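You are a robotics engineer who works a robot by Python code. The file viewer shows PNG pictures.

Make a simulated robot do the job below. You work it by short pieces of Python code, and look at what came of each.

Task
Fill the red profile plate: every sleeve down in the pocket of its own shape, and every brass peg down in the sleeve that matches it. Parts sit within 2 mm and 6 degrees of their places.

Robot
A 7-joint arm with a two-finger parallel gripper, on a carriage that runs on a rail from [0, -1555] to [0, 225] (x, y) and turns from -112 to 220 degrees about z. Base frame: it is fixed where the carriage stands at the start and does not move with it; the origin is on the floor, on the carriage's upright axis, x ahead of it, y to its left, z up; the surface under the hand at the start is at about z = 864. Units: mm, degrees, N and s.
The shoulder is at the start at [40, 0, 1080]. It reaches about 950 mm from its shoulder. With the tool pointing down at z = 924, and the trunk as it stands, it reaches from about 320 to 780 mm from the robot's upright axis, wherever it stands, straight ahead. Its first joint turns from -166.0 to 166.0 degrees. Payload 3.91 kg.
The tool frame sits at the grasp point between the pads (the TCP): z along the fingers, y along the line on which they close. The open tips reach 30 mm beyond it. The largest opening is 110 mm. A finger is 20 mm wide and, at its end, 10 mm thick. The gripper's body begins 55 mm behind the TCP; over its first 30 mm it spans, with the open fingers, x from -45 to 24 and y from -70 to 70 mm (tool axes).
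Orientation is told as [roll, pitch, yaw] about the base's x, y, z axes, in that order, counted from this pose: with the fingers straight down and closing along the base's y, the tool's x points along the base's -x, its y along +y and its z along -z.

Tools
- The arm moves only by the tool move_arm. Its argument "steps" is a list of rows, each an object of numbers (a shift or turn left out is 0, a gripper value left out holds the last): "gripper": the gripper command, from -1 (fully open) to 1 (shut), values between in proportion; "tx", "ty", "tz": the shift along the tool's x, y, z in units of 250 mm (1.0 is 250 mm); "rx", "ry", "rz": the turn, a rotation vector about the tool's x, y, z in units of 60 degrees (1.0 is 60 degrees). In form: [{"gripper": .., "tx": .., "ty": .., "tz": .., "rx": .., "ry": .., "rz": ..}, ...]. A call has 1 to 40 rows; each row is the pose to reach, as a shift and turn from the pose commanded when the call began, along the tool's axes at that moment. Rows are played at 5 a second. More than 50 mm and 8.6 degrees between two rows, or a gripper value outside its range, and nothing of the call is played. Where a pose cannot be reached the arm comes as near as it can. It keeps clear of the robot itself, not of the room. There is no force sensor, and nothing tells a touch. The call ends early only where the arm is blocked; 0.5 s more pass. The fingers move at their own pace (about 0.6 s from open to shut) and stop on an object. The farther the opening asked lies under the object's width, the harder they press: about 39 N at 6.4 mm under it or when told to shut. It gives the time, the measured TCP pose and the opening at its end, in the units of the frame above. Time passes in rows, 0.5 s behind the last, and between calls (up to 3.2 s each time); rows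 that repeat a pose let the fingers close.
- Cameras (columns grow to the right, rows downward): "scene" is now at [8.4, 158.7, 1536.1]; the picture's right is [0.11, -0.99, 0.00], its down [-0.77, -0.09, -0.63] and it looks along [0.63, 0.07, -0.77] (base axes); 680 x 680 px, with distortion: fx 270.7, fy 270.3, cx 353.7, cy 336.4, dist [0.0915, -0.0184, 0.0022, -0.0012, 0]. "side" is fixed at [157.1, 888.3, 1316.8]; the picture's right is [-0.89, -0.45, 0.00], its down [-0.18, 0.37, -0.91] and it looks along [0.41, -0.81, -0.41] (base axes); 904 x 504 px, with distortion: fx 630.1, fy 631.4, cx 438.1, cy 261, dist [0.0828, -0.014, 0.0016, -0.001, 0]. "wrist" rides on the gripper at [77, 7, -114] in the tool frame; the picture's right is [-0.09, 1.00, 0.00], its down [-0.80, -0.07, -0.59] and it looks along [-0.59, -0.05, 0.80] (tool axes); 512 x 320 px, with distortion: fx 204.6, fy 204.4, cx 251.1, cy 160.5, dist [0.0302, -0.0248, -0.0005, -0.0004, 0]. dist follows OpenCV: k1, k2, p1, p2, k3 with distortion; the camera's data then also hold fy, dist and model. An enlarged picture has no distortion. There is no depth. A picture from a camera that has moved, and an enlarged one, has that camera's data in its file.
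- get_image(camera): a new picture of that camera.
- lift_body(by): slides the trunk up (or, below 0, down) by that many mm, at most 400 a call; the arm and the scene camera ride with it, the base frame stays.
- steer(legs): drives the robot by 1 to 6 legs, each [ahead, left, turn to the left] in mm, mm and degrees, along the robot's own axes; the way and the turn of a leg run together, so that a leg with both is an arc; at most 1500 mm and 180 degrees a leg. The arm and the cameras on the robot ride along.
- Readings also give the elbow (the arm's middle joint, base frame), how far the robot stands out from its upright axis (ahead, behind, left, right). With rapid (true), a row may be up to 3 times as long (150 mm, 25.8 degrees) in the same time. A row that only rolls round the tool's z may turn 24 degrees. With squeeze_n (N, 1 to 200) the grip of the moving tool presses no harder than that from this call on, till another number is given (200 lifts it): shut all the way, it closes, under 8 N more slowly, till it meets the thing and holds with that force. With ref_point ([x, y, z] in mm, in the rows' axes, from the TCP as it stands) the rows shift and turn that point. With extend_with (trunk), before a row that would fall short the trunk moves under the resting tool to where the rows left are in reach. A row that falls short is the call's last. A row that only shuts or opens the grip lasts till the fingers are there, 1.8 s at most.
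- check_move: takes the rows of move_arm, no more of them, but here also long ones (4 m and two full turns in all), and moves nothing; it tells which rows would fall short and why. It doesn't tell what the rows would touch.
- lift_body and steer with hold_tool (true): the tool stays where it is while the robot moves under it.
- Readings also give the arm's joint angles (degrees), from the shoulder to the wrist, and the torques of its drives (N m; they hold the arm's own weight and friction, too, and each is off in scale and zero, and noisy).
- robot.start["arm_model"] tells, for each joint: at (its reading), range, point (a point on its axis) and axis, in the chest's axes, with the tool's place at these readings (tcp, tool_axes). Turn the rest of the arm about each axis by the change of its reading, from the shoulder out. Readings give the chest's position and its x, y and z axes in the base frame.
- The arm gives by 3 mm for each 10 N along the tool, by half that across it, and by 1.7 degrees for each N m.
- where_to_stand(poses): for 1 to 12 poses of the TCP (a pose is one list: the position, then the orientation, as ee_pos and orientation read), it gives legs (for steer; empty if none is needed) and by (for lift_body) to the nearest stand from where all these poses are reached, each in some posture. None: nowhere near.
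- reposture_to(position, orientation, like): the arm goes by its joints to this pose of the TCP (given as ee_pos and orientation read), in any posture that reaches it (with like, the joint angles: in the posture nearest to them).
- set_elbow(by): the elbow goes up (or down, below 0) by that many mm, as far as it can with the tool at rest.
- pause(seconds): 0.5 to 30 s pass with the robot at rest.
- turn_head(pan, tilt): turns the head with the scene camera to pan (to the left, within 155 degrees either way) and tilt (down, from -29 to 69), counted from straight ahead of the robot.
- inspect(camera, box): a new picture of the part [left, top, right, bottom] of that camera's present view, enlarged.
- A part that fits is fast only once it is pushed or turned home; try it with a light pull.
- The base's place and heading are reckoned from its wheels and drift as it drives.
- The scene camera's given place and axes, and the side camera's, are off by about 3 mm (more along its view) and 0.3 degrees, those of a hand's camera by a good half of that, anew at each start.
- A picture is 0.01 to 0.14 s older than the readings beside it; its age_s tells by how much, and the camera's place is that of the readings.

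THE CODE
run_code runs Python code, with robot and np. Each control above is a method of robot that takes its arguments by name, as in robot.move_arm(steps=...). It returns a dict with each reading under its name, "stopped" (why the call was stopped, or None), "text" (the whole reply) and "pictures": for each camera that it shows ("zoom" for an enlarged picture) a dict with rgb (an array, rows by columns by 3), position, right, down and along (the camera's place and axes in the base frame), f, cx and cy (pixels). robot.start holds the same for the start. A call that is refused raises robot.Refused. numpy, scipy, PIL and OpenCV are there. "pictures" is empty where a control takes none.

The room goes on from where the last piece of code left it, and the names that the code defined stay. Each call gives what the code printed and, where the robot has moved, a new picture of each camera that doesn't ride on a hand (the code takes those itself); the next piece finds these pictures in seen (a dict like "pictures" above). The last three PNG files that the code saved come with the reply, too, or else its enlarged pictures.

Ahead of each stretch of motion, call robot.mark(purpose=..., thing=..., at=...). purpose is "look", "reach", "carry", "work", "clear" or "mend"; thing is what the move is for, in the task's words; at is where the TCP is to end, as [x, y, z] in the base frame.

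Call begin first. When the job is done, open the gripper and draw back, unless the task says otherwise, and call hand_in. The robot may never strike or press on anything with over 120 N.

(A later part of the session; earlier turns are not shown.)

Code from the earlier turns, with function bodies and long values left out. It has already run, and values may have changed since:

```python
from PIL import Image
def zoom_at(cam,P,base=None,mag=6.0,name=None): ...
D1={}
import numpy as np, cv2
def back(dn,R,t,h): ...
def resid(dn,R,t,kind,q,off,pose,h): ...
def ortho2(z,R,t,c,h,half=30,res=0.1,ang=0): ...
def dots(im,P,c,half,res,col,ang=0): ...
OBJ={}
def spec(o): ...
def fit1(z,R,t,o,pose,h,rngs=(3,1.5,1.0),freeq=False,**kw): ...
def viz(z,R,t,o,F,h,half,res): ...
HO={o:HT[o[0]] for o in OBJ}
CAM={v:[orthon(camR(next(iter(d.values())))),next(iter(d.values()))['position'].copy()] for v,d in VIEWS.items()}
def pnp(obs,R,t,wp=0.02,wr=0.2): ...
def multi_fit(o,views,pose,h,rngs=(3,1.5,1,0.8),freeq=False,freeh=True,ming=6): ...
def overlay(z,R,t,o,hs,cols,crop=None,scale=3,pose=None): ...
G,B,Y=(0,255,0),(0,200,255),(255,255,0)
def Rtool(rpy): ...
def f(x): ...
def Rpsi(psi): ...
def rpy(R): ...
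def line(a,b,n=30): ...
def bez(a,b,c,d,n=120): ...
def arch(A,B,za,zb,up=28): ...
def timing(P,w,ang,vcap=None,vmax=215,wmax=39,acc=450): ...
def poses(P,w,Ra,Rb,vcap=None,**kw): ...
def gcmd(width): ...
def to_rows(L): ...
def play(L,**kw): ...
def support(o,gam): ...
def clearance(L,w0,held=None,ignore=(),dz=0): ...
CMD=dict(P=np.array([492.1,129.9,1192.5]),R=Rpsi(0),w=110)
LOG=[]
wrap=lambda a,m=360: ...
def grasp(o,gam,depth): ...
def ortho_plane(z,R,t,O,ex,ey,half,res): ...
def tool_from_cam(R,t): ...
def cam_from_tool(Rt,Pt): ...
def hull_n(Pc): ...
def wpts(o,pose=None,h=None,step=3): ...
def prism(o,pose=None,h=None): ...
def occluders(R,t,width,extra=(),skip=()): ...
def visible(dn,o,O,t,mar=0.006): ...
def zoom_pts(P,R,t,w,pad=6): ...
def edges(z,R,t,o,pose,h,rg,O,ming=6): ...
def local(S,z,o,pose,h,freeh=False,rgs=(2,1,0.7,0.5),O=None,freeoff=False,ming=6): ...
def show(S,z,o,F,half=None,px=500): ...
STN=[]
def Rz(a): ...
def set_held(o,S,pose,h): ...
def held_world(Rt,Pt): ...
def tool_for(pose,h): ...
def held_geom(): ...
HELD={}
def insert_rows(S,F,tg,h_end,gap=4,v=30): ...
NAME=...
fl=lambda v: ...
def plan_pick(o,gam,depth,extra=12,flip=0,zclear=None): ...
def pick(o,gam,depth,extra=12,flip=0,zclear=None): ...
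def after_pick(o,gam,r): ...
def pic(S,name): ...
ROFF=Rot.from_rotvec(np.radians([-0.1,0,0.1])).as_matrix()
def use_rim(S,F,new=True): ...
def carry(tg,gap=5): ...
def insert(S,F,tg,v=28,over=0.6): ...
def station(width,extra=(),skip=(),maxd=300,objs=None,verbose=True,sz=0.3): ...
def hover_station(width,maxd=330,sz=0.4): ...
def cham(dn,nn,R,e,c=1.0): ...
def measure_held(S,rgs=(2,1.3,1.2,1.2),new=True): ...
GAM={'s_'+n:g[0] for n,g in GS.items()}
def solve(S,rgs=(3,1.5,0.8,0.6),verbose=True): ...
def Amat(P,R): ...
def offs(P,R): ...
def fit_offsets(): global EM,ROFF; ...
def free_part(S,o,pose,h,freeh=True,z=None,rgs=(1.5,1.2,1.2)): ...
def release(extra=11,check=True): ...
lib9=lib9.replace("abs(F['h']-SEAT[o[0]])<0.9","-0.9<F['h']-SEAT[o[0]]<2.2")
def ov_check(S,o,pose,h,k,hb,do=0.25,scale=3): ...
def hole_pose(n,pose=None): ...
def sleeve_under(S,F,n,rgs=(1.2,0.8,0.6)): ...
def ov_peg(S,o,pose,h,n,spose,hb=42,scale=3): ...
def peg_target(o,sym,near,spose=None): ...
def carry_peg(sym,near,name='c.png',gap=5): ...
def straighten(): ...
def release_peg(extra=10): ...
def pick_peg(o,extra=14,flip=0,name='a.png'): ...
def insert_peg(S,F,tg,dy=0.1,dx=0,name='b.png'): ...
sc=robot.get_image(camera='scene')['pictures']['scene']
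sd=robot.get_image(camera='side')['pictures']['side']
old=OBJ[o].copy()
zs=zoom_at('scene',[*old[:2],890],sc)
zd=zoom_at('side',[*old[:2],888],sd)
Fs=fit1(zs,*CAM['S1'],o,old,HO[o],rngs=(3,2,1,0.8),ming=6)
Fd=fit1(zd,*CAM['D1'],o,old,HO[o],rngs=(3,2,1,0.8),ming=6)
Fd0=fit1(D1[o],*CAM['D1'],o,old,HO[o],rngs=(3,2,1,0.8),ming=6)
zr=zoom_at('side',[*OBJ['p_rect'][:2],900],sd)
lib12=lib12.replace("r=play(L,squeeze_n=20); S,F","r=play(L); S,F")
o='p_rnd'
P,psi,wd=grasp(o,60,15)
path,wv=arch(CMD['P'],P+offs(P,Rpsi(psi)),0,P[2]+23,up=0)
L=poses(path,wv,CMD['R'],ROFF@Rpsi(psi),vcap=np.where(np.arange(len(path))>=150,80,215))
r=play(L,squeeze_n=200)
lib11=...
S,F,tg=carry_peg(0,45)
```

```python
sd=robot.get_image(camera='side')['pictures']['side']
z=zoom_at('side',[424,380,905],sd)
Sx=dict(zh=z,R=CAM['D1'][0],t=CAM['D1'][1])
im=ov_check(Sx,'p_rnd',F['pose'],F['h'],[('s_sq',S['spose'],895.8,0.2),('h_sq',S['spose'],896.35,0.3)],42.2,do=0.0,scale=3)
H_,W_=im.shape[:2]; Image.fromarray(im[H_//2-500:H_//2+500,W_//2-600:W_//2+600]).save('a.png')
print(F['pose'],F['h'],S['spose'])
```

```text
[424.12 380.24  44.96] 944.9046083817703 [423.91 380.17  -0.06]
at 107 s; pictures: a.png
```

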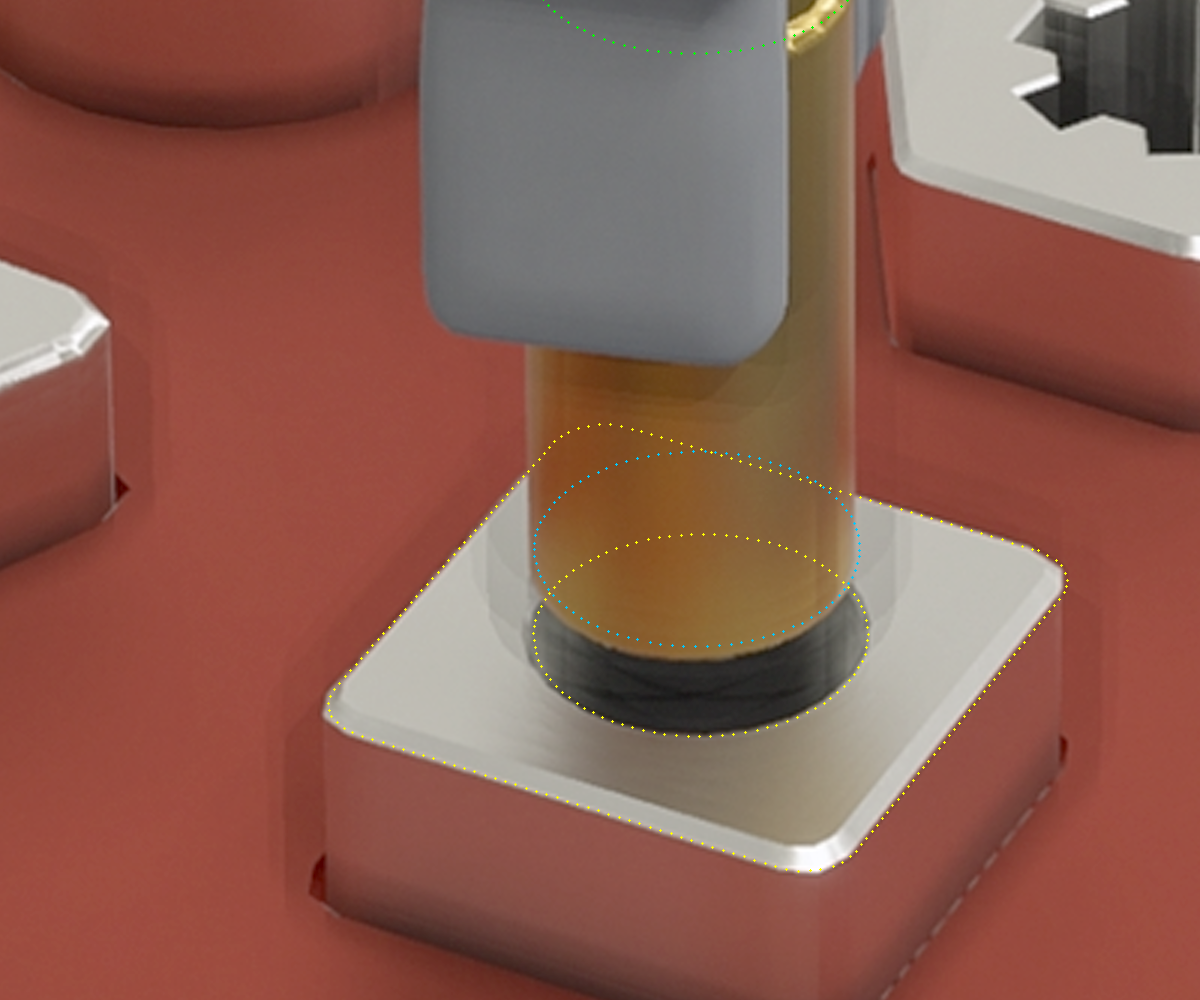

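```python
F['h']-=0.75; F['pose'][:2]+=0.2*np.array([0.97,0.26]); set_held('p_rnd',S,F['pose'],F['h']); straighten()
S['togo']=tg-F['pose']; print(S['togo'])
Sx=insert_peg(S,F,tg,dy=0.05); print(Sx['ok'])
```

```text
[-0.41 -0.13  0.  ]
moved 8 rows; stopped: None | t 109.0 cmd [424.82 381.56 929.1 ] [ 0.12  0.05 15.18] read-cmd [ 0.68 -1.06  0.7 ] [ 0.18  0.05 -0.08] w 19.1
  fit {'s_tri': (155, 0.24, 0.22), 's_hex': (213, 0.03, 0.21), 's_pent': (109, 0.06, 0.21), 's_trap': (165, 0.07, 0.24), 's_key': (133, 0.1, 0.23), 'p_tri': (136, 0.08, 0.05)}
  tool true-cmd [-0.47 -1.2   1.53] rot [ 0.15 -0.01 -0.2 ]
  SEATED? off [-0.16  0.14 -0.03] h-seat 0.33 torques [-0.32, -12.75, 0.16, -4.86, -0.09, -0.1, -0.08] [0.86, -15.56, 1.14, -5.28, 0.11, 0.0, -0.25]
True
at 109 s; pictures: scene, side, b.png
```

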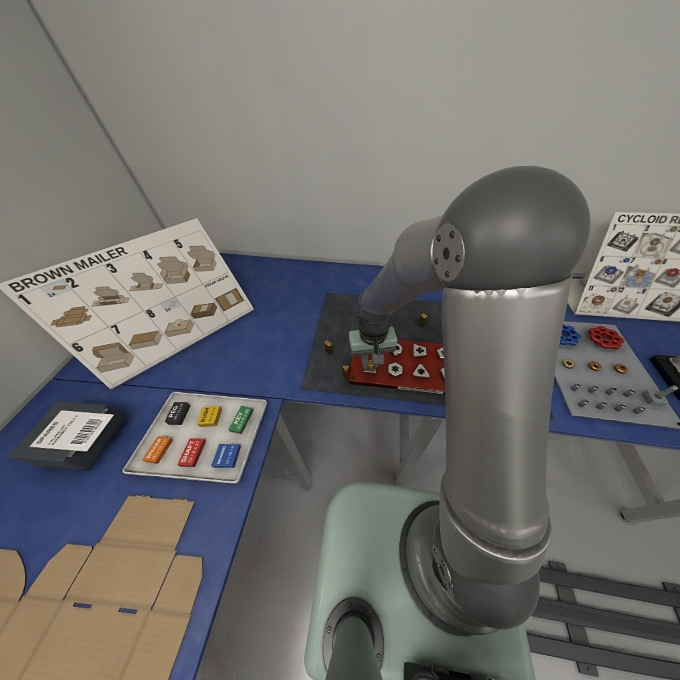

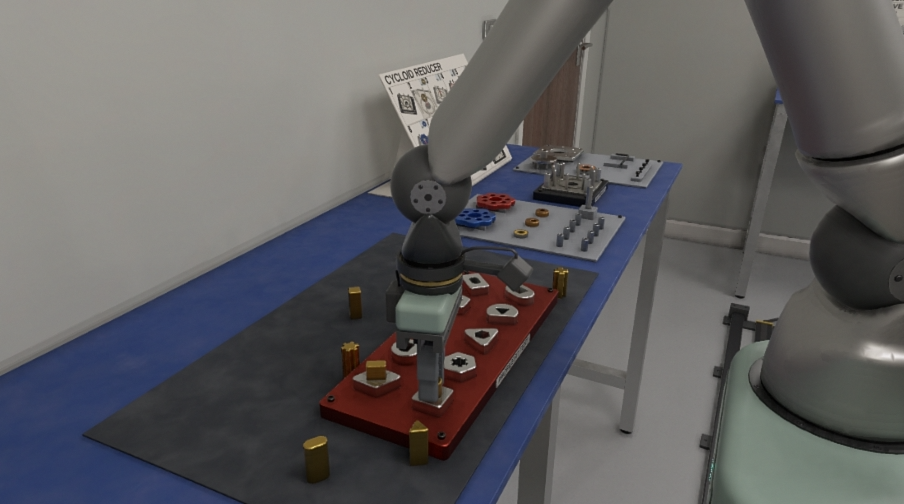

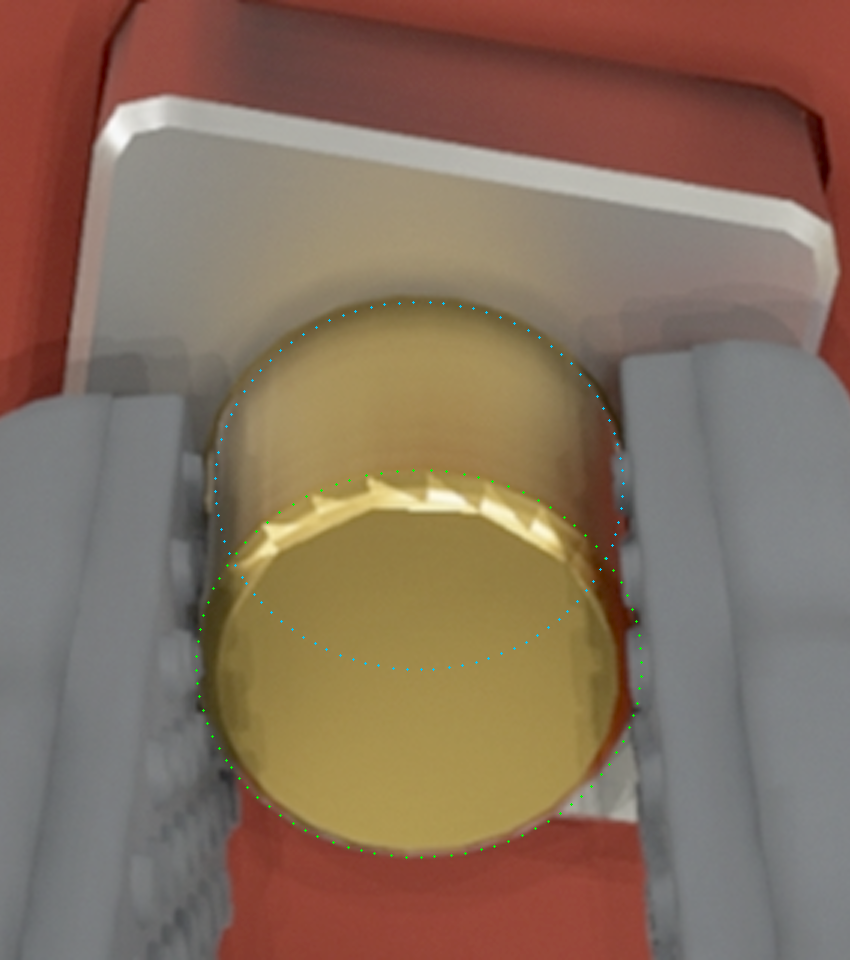

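```python
release_peg(); fit_offsets()
o='p_oval'; L,P=plan_pick(o,90,16,14); L.append([L[-1][0],L[-1][1],0.0,1])
robot.mark(purpose='mend',thing=NAME[o],at=fl(P))
r=play(L); S,F=after_pick(o,90,r); straighten()
Image.fromarray(ov_check(S,o,F['pose'],F['h'],[],42.2,do=0.05)[:,350:1200]).save('a.png')
robot.mark(purpose='carry',thing=NAME[o],at=[496.4,100.4,928.5])
r=play([[CMD['P']+[0,0,d],CMD['R'],None,0] for d in (2,7,12,14)])
S=hover_station(r['gripper_width']); F=measure_held(S)
pose0,h0,_=held_world(S['Rt'],S['Pt'])
Image.fromarray(ov_check(S,o,pose0,h0,[],42.2,do=0.05)[:,350:1200]).save('b.png')
```

```text
moved 1 rows; stopped: None | t 109.6 cmd [424.82 381.56 929.1 ] [ 0.12  0.05 15.18] read-cmd [ 0.28 -1.26  0.1 ] [ 0.08  0.05 -0.08] w 29.0
offset model [ 0.37 -1.3   0.   -0.06  0.84  0.25] rms 0.49 [ 0.05 -0.02 -0.13]
plan p_oval psi 56.8 up 26 air [(('finger', 'p_rnd'), 9.3), (('finger', 'p_oval'), 18.6)] end [(('finger', 'plate'), 55.0), (('finger', 'p_tri'), 74.1)]
moved 13 rows; stopped: None | t 112.8 cmd [484.8  511.67 920.  ] [-0.01  0.05 56.92] read-cmd [-1.   -0.27  0.1 ] [-0.09  0.15  0.08] w 13.0
  fit {}
  tool true-cmd [-0.3  -1.95  0.4 ] rot [ 0.05 -0.02 -0.13]
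  held: seen-expected [0.27 0.43 0.13] size 0.17 n 62 rms 0.08 h 905.6 tilt [-0. -0.] y,ang in grip 0.062375949463087735 0.13
  in tool [-0.51  0.01 14.8 ] closing angle err 0.13 width 13.0 expected 13.4
moved 4 rows; stopped: None | t 114.1 cmd [484.8  511.67 934.  ] [-0.01  0.05 56.92] read-cmd [ 2.   -0.77 -1.2 ] [-0.09  0.15  0.08] w 13.0
  fit {}
  tool true-cmd [-0.3  -1.95  0.4 ] rot [ 0.05 -0.02 -0.13]
  held: seen-expected [ 0.09 -0.    0.  ] size 0.21 n 69 rms 0.11 h 919.6 tilt [-0. -0.] y,ang in grip -0.009773621934974039 0.13
at 114 s; pictures: scene, side, a.png, b.png
```

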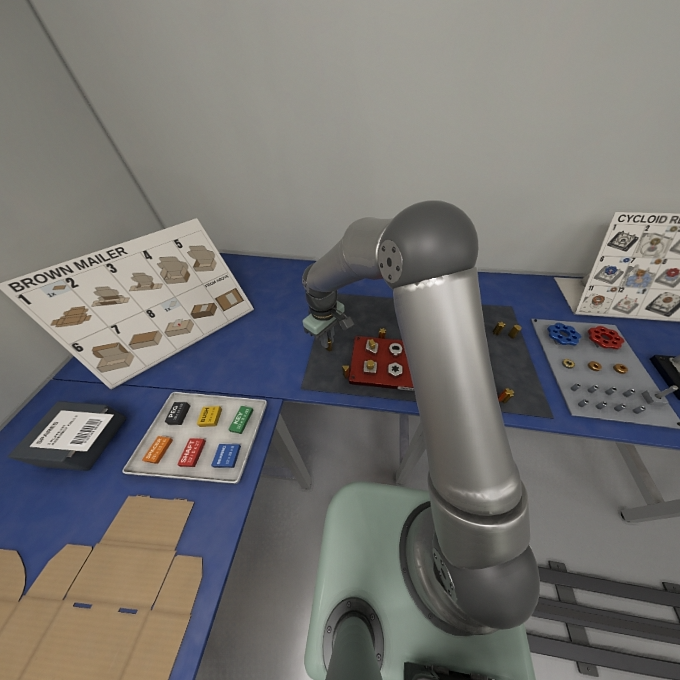

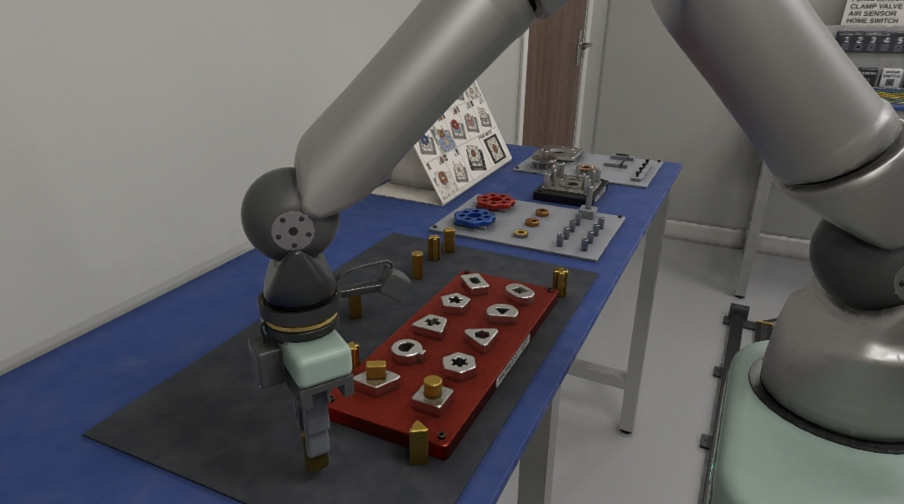

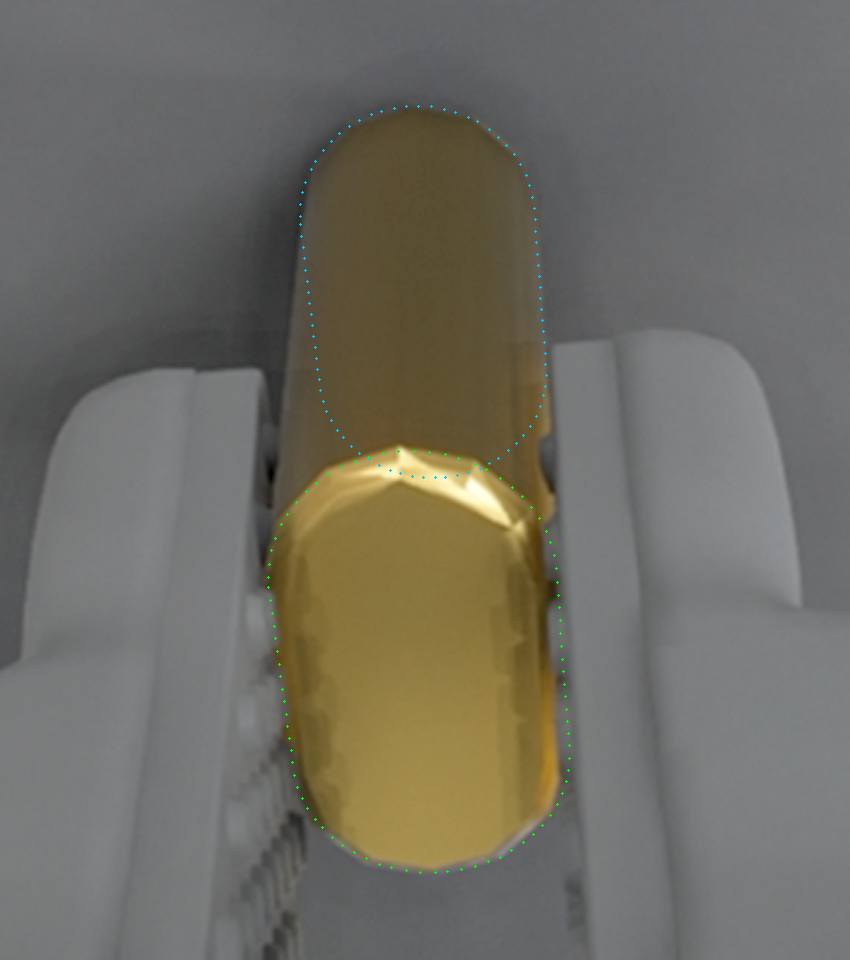

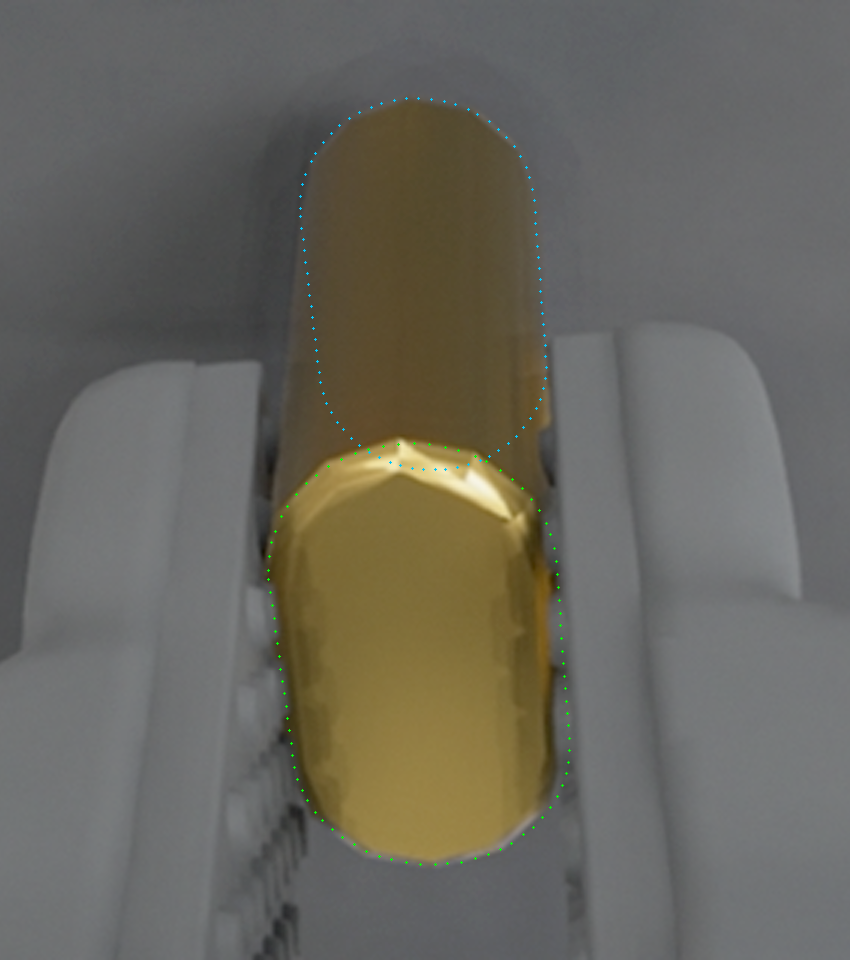

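```python
S,F,tg=carry_peg(180,-45)
```

```text
plan carry 30 26 [(('part', 'p_rect'), 10.8), (('part', 's_rect'), 18.0)] psi -45.5 end [(('finger', 's_rect'), 1.9), (('finger', 'plate'), 15.8), (('finger', 's_pent'), 25.8)]
moved 18 rows; stopped: None | t 118.1 cmd [496.29 101.45 959.1 ] [ -0.05  -0.02 -45.4 ] read-cmd [ 0.51 -1.45 -0.9 ] [-0.25 -0.08  0.1 ] w 13.0
  fit {'s_pent': (182, 0.11, 0.22), 's_stad': (214, 0.17, 0.23), 's_rect': (129, 0.07, 0.22), 'p_sq': (94, 0.08, 0.05), 'p_cross': (154, 0.07, 0.05)}
  tool true-cmd [ 0.09 -0.16  0.02] rot [-0.09  0.09 -0.08]
  held: seen-expected [-0.06 -0.17 -0.  ] size 0.27 n 70 rms 0.08 h 944.32 tilt [0.11 0.14] y,ang in grip -0.09691878908949901 0.13
  to go [-0.03 -0.11 -0.05]
  sleeve seen-expected [-0.02 -0.14  0.08] outer 129 0.03 hole 73 0.11 0.09
  TO GO [-0.09 -0.37  0.03]
at 118 s; pictures: scene, side, c.png
```

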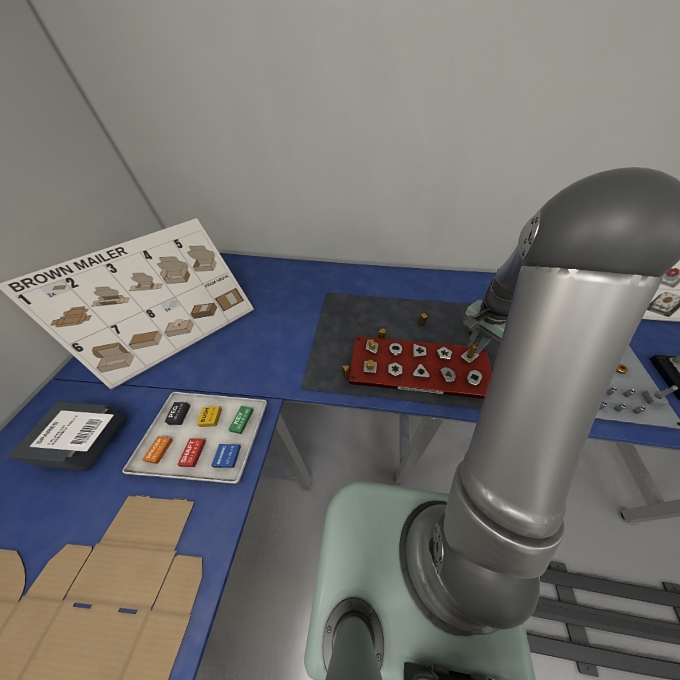

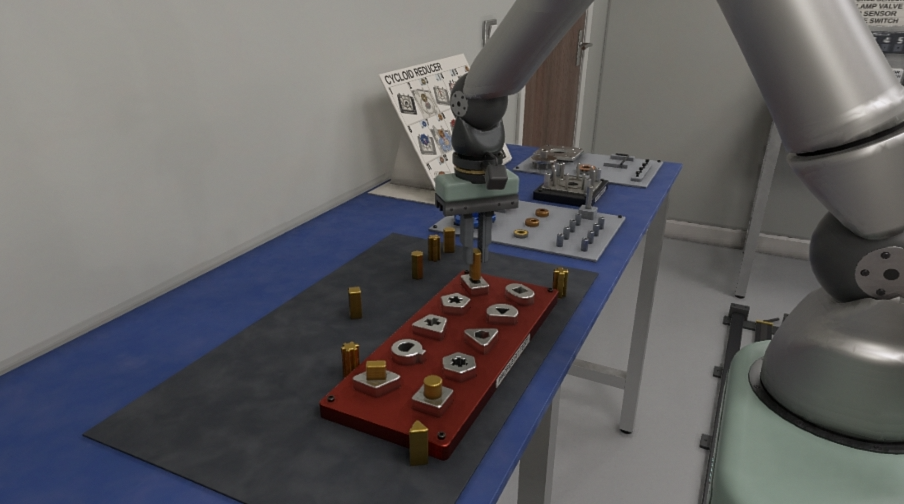

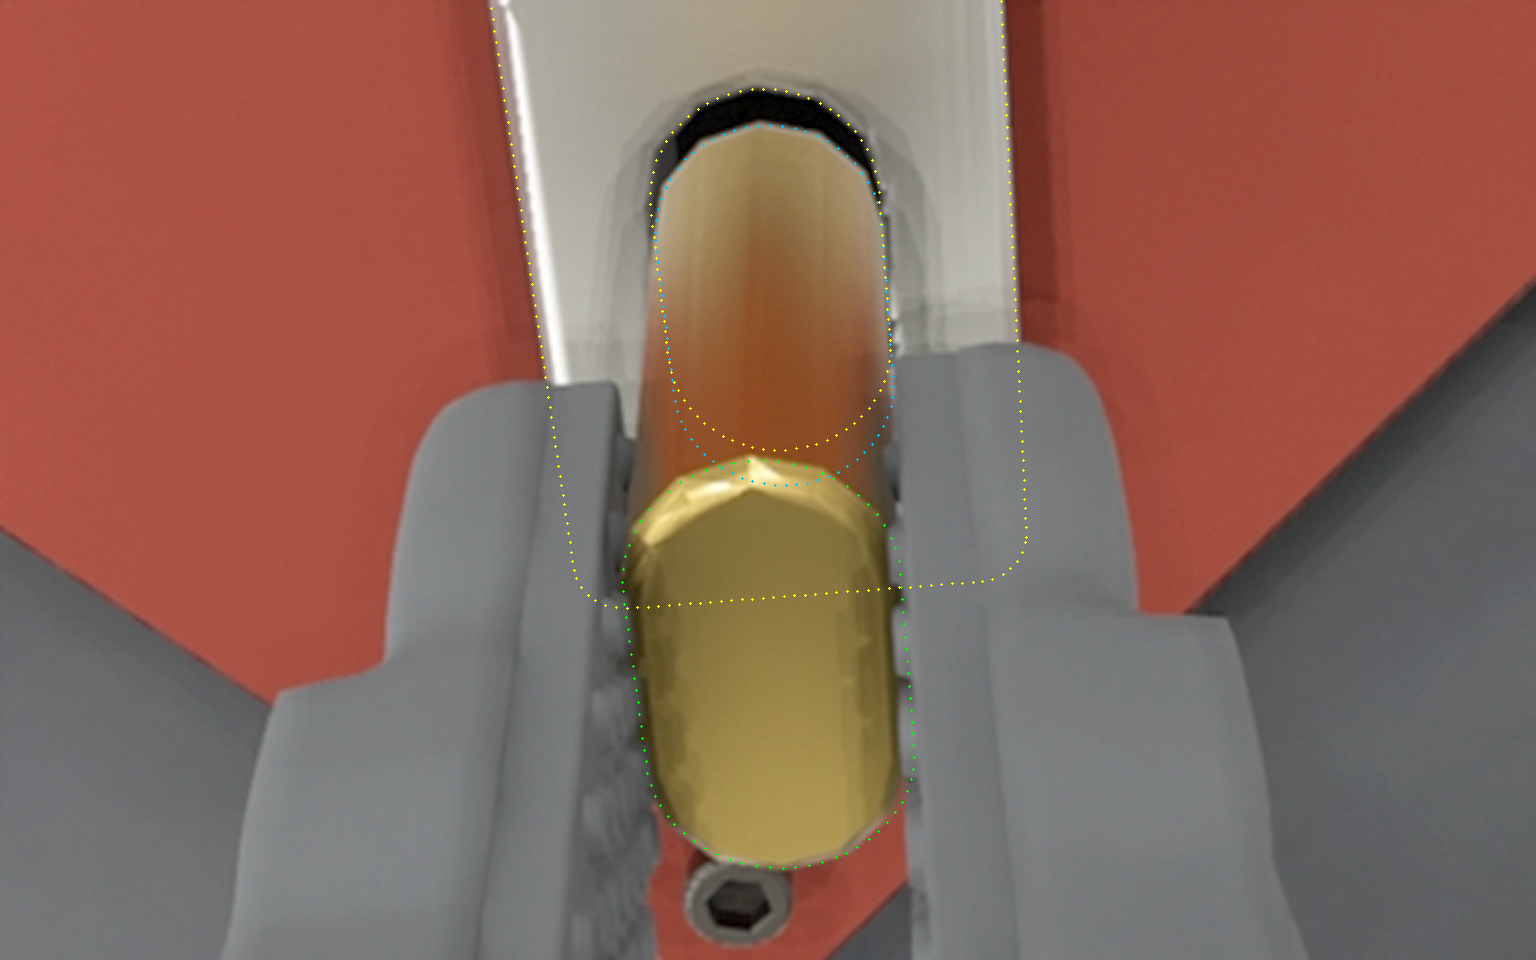

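```python
Sx=insert_peg(S,F,tg,dy=0.05); assert Sx['ok']
release_peg(); fit_offsets()
lib12=lib12.replace("L,P=plan_pick(o,gam,15,extra,flip)","L,P=plan_pick(o,gam,16,extra,flip); L.append([L[-1][0],L[-1][1],0.0,1])").replace("42.4","42.2"); exec(lib12)
lib9=lib9.replace("        L=poses(path,wv,CMD['R'],ROFF@Rt)\n","        L=poses(path,wv,CMD['R'],ROFF@Rt,vcap=np.where((np.arange(len(path))<30)&(path[:,2]<path[0,2]+3),18,215))\n")
for nm in ('lib6','lib9','lib8','lib10','lib11','lib12'): open(nm+'.py','w').write(globals()[nm]); exec(globals()[nm])
GAM['p_sq']=0
S,F=pick_peg('p_sq')
S,F,tg=carry_peg(90,60)
```

```text
moved 8 rows; stopped: None | t 120.1 cmd [496.21 101.07 927.98] [  0.13   0.   -45.38] read-cmd [ 0.39 -2.07 -0.88] [-0.03 -0.    0.08] w 13.0
  fit {'s_pent': (176, 0.07, 0.22), 's_stad': (208, 0.11, 0.22), 'p_sq': (109, 0.03, 0.06), 'p_cross': (161, 0.06, 0.06)}
  tool true-cmd [ 0.16 -0.35  0.33] rot [ 0.07 -0.11 -0.12]
  SEATED? off [ 0.18 -0.07 -0.04] h-seat -0.29 torques [0.58, -17.61, -0.63, -6.13, 0.0, 0.05, -0.25] [0.63, -16.67, -0.28, -6.63, 0.05, -0.08, -0.24]
moved 1 rows; stopped: None | t 120.6 cmd [496.21 101.07 927.98] [  0.13   0.   -45.38] read-cmd [ 0.39 -2.07 -0.88] [-0.03 -0.    0.08] w 22.6
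offset model [ 0.41 -1.2   0.02 -0.11  0.86  0.24] rms 0.45 [ 0.04 -0.02 -0.13]
plan p_sq psi -49.5 up 26 air [(('finger', 'p_oval'), 9.3), (('finger', 'p_sq'), 16.9)] end [(('finger', 'plate'), 64.2), (('finger', 's_trap'), 93.2)]
moved 12 rows; stopped: None | t 123.6 cmd [630.4  225.06 920.  ] [ -0.04  -0.02 -49.38] read-cmd [ 0.2  -0.06  0.8 ] [ 0.04 -0.18  0.18] w 16.0
  fit {'s_pent': (135, 0.05, 0.22), 's_rect': (135, 0.07, 0.21)}
  tool true-cmd [ 0.03 -0.26  0.39] rot [ 0.02 -0.05 -0.14]
  held: seen-expected [ 0.4  -0.36  0.06] size 0.28 n 69 rms 0.02 h 905.6 tilt [-0.  0.] y,ang in grip -0.001251505623200852 0.07
  in tool [-0.56 -0.05 14.8 ] closing angle err 0.07 width 16.0 expected 16.8
plan carry 22 24 [(('part', 'p_oval'), 17.0), (('part', 's_stad'), 19.2)] psi -29.7 end [(('finger', 's_stad'), 1.9), (('finger', 'plate'), 15.8), (('finger', 's_D'), 22.7)]
moved 11 rows; stopped: None | t 126.1 cmd [424.31 101.38 959.09] [ -0.04  -0.05 -29.53] read-cmd [-0.31 -0.38  0.01] [ 0.04 -0.05 -0.37] w 16.0
  fit {'s_tri': (68, 0.09, 0.21), 's_pent': (168, 0.28, 0.22), 's_trap': (172, 0.1, 0.21), 's_D': (206, 0.12, 0.21), 's_stad': (120, 0.07, 0.2), 'p_cross': (168, 0.2, 0.06)}
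  tool true-cmd [-0.03 -0.68  1.01] rot [ 0.22 -0.13 -0.25]
  held: seen-expected [-0.05  0.03 -0.  ] size 0.25 n 69 rms 0.02 h 945.31 tilt [-0.11 -0.18] y,ang in grip -0.0003828524365135852 0.06
  to go [-0.1   0.11  0.12]
  sleeve seen-expected [0.09 0.05 0.06] outer 120 0.11 hole 78 0.03 0.01
  TO GO [-0.05  0.18  0.18]
at 126 s; pictures: scene, side, b.png, a.png, c.png
```

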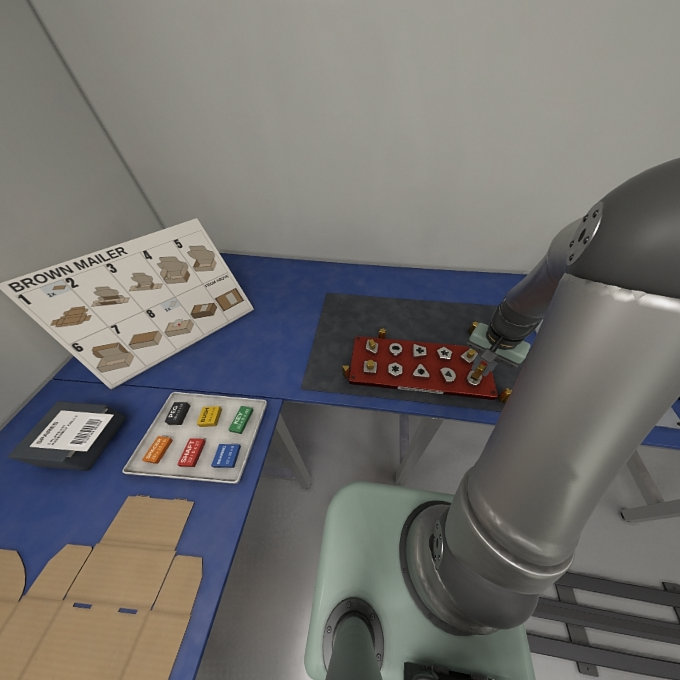

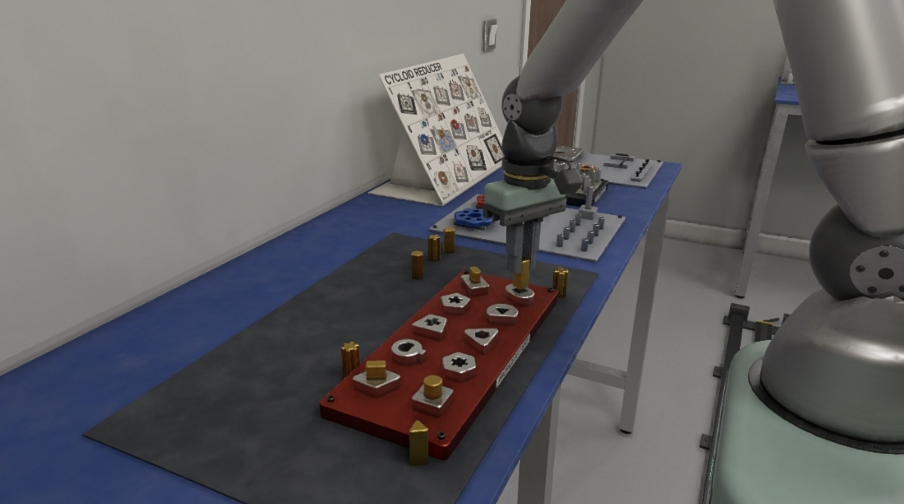

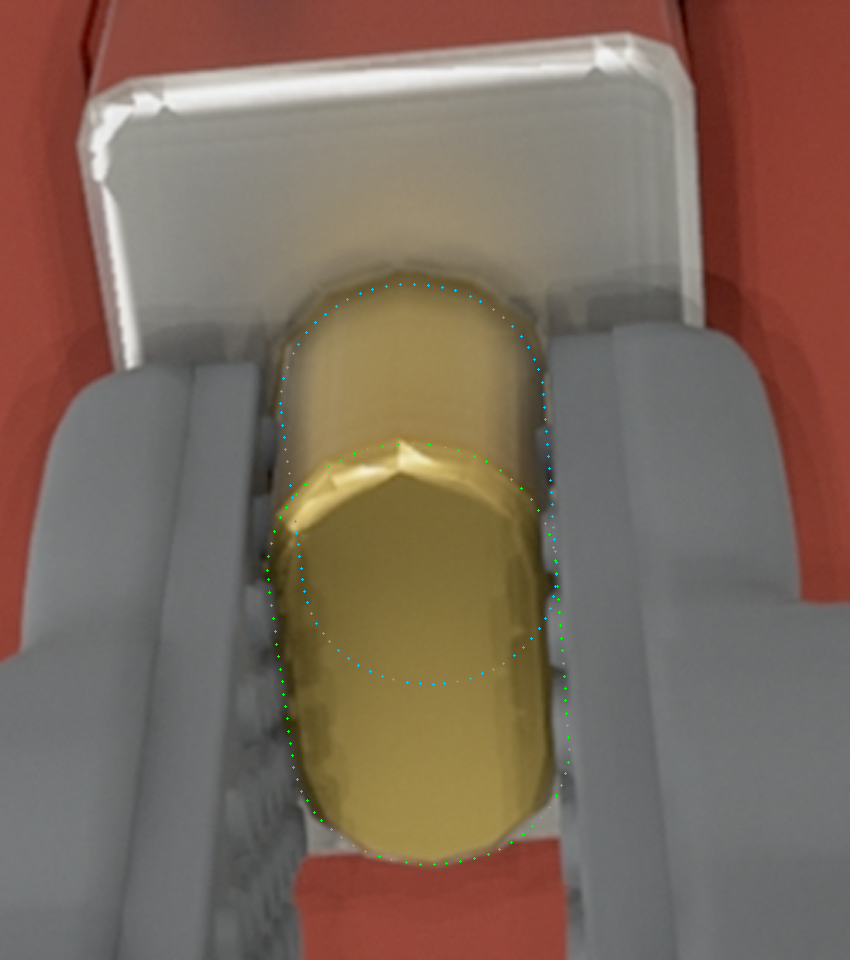

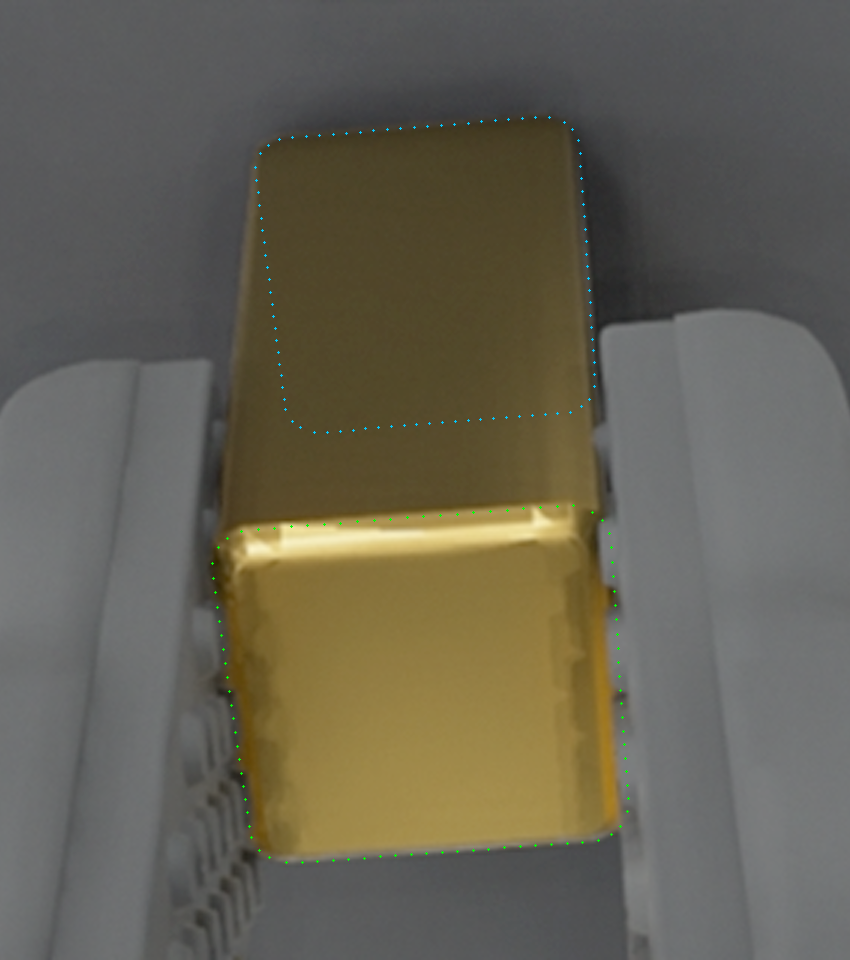

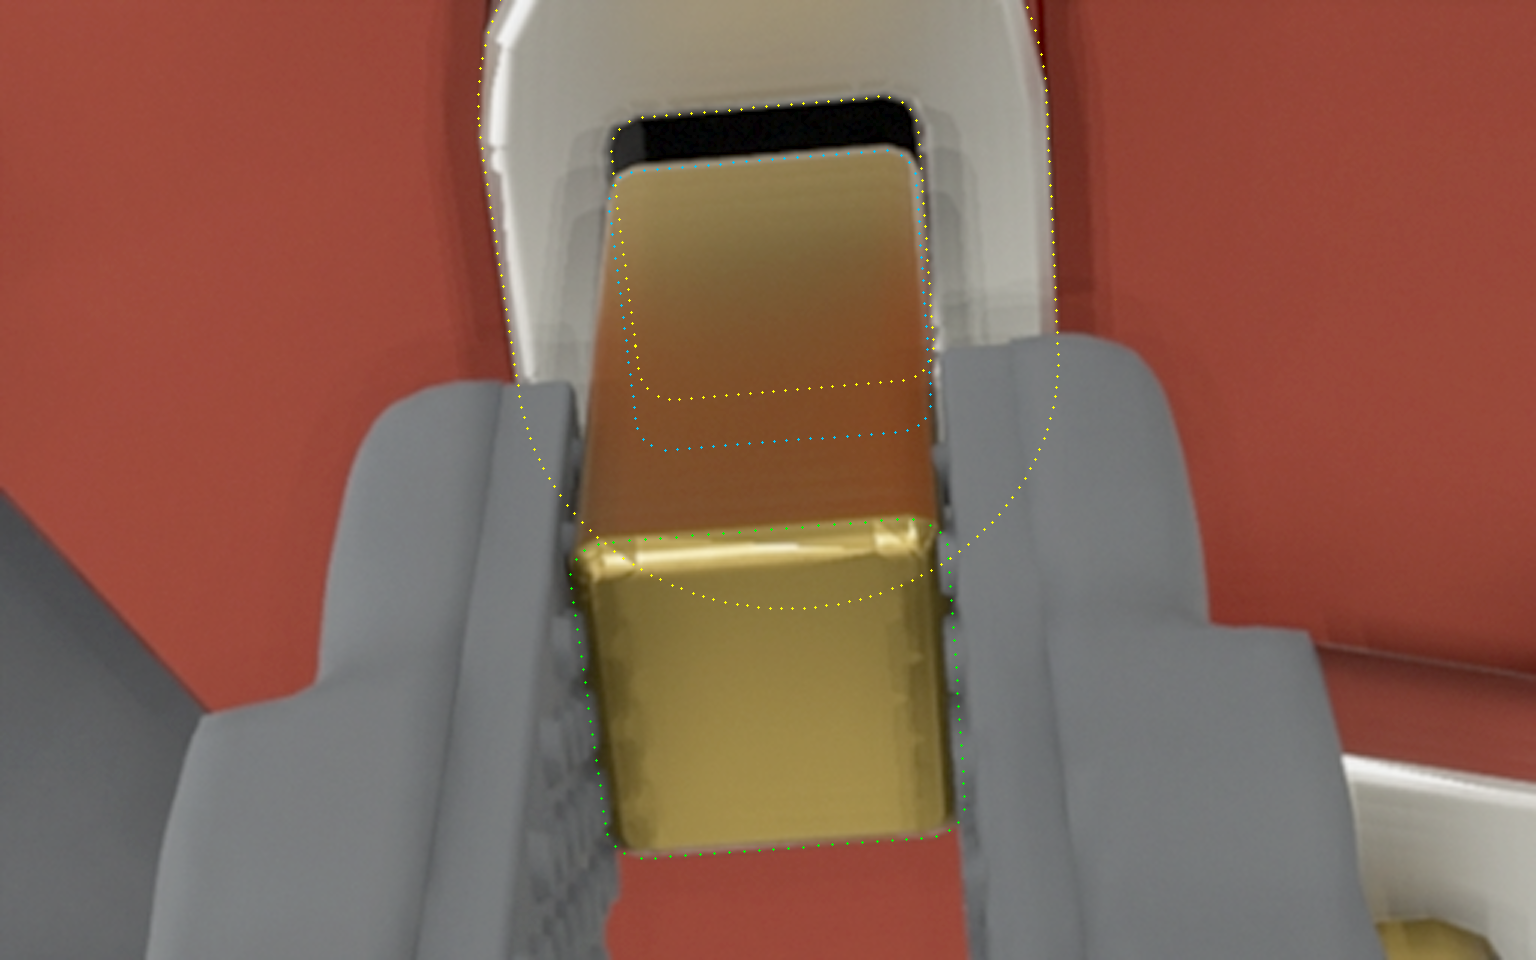

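```python
Sx=insert_peg(S,F,tg,dy=0.05,dx=-0.08); assert Sx['ok']
release_peg(); fit_offsets()
S,F=pick_peg('p_cross',extra=12)
S,F,tg=carry_peg(90,0)
```

```text
moved 8 rows; stopped: None | t 127.9 cmd [424.38 101.61 926.99] [ -0.25  -0.03 -29.34] read-cmd [ 0.92 -1.01  0.61] [ 0.35 -0.07 -0.06] w 16.0
  fit {'s_tri': (136, 0.26, 0.24), 's_pent': (212, 0.13, 0.21), 's_trap': (222, 0.07, 0.22), 's_D': (186, 0.21, 0.22), 's_stad': (61, 0.17, 0.23), 'p_cross': (168, 0.13, 0.05)}
  tool true-cmd [-0.36 -0.33  3.06] rot [ 0.23 -0.21 -0.14]
  SEATED? off [-0.2   0.35  0.11] h-seat 1.45 torques [-0.31, -14.59, -1.0, -4.67, -0.04, 0.05, -0.25] [-0.53, -14.73, -0.65, -5.36, 0.02, -0.01, -0.13]
moved 1 rows; stopped: None | t 128.4 cmd [424.38 101.61 926.99] [ -0.25  -0.03 -29.34] read-cmd [0.02 0.19 0.11] [ 0.35 -0.07 -0.06] w 26.2
offset model [ 0.45 -1.18  0.08 -0.09  0.84  0.18] rms 0.46 [ 0.05 -0.02 -0.13]
plan p_cross psi 23.1 up 26 air [(('finger', 'p_sq'), 9.8), (('finger', 'p_cross'), 17.2)] end [(('finger', 'plate'), 7.5), (('finger', 's_stad'), 42.4)]
moved 14 rows; stopped: None | t 131.9 cmd [385.79  28.71 920.  ] [-0.04  0.04 23.27] read-cmd [-0.29 -1.81  0.5 ] [ 0.04 -0.24 -0.07] w 20.0
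  fit {'s_tri': (64, 0.06, 0.23), 's_hex': (69, 0.16, 0.22)}
  tool true-cmd [-0.11 -1.18  0.45] rot [ 0.15 -0.04 -0.16]
  held: seen-expected [0.38 0.18 0.11] size 0.21 n 126 rms 0.07 h 905.6 tilt [-0. -0.] y,ang in grip 0.008796966153667658 0.13
  in tool [-0.23 -0.04 14.86] closing angle err 0.13 width 20.0 expected 20.8
plan carry 38 28 [(('part', 'p_sq'), 9.6), (('part', 's_trap'), 20.3)] psi -0.1 end [(('finger', 's_trap'), 1.9), (('finger', 'plate'), 15.8), (('finger', 's_pent'), 23.0)]
moved 12 rows; stopped: None | t 134.7 cmd [496.5  241.46 959.15] [-0.05 -0.04  0.05] read-cmd [-0.8  -1.06 -0.75] [ 0.25  0.14 -0.05] w 20.0
  fit {'s_tri': (131, 0.22, 0.25), 's_hex': (125, 0.07, 0.23), 's_pent': (192, 0.07, 0.22), 's_rh': (182, 0.07, 0.23), 's_trap': (125, 0.05, 0.23), 's_D': (174, 0.08, 0.24), 's_key': (178, 0.11, 0.22), 's_sq': (98, 0.1, 0.21), 's_stad': (156, 0.18, 0.21), 's_rect': (212, 0.07, 0.23), 'p_splA': (130, 0.11, 0.06)}
  tool true-cmd [-0.92 -0.94  0.54] rot [ 0.2   0.02 -0.23]
  held: seen-expected [-0.08 -0.05  0.  ] size 0.16 n 128 rms 0.11 h 944.84 tilt [ 0.04 -0.15] y,ang in grip -0.036615604412317745 0.13
  to go [ 0.62 -0.04  0.09]
  sleeve seen-expected [0.01 0.06 0.04] outer 125 0.03 hole 54 0.09 0.02
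  TO GO [ 0.57 -0.01  0.13]
at 135 s; pictures: scene, side, b.png, a.png, c.png
```

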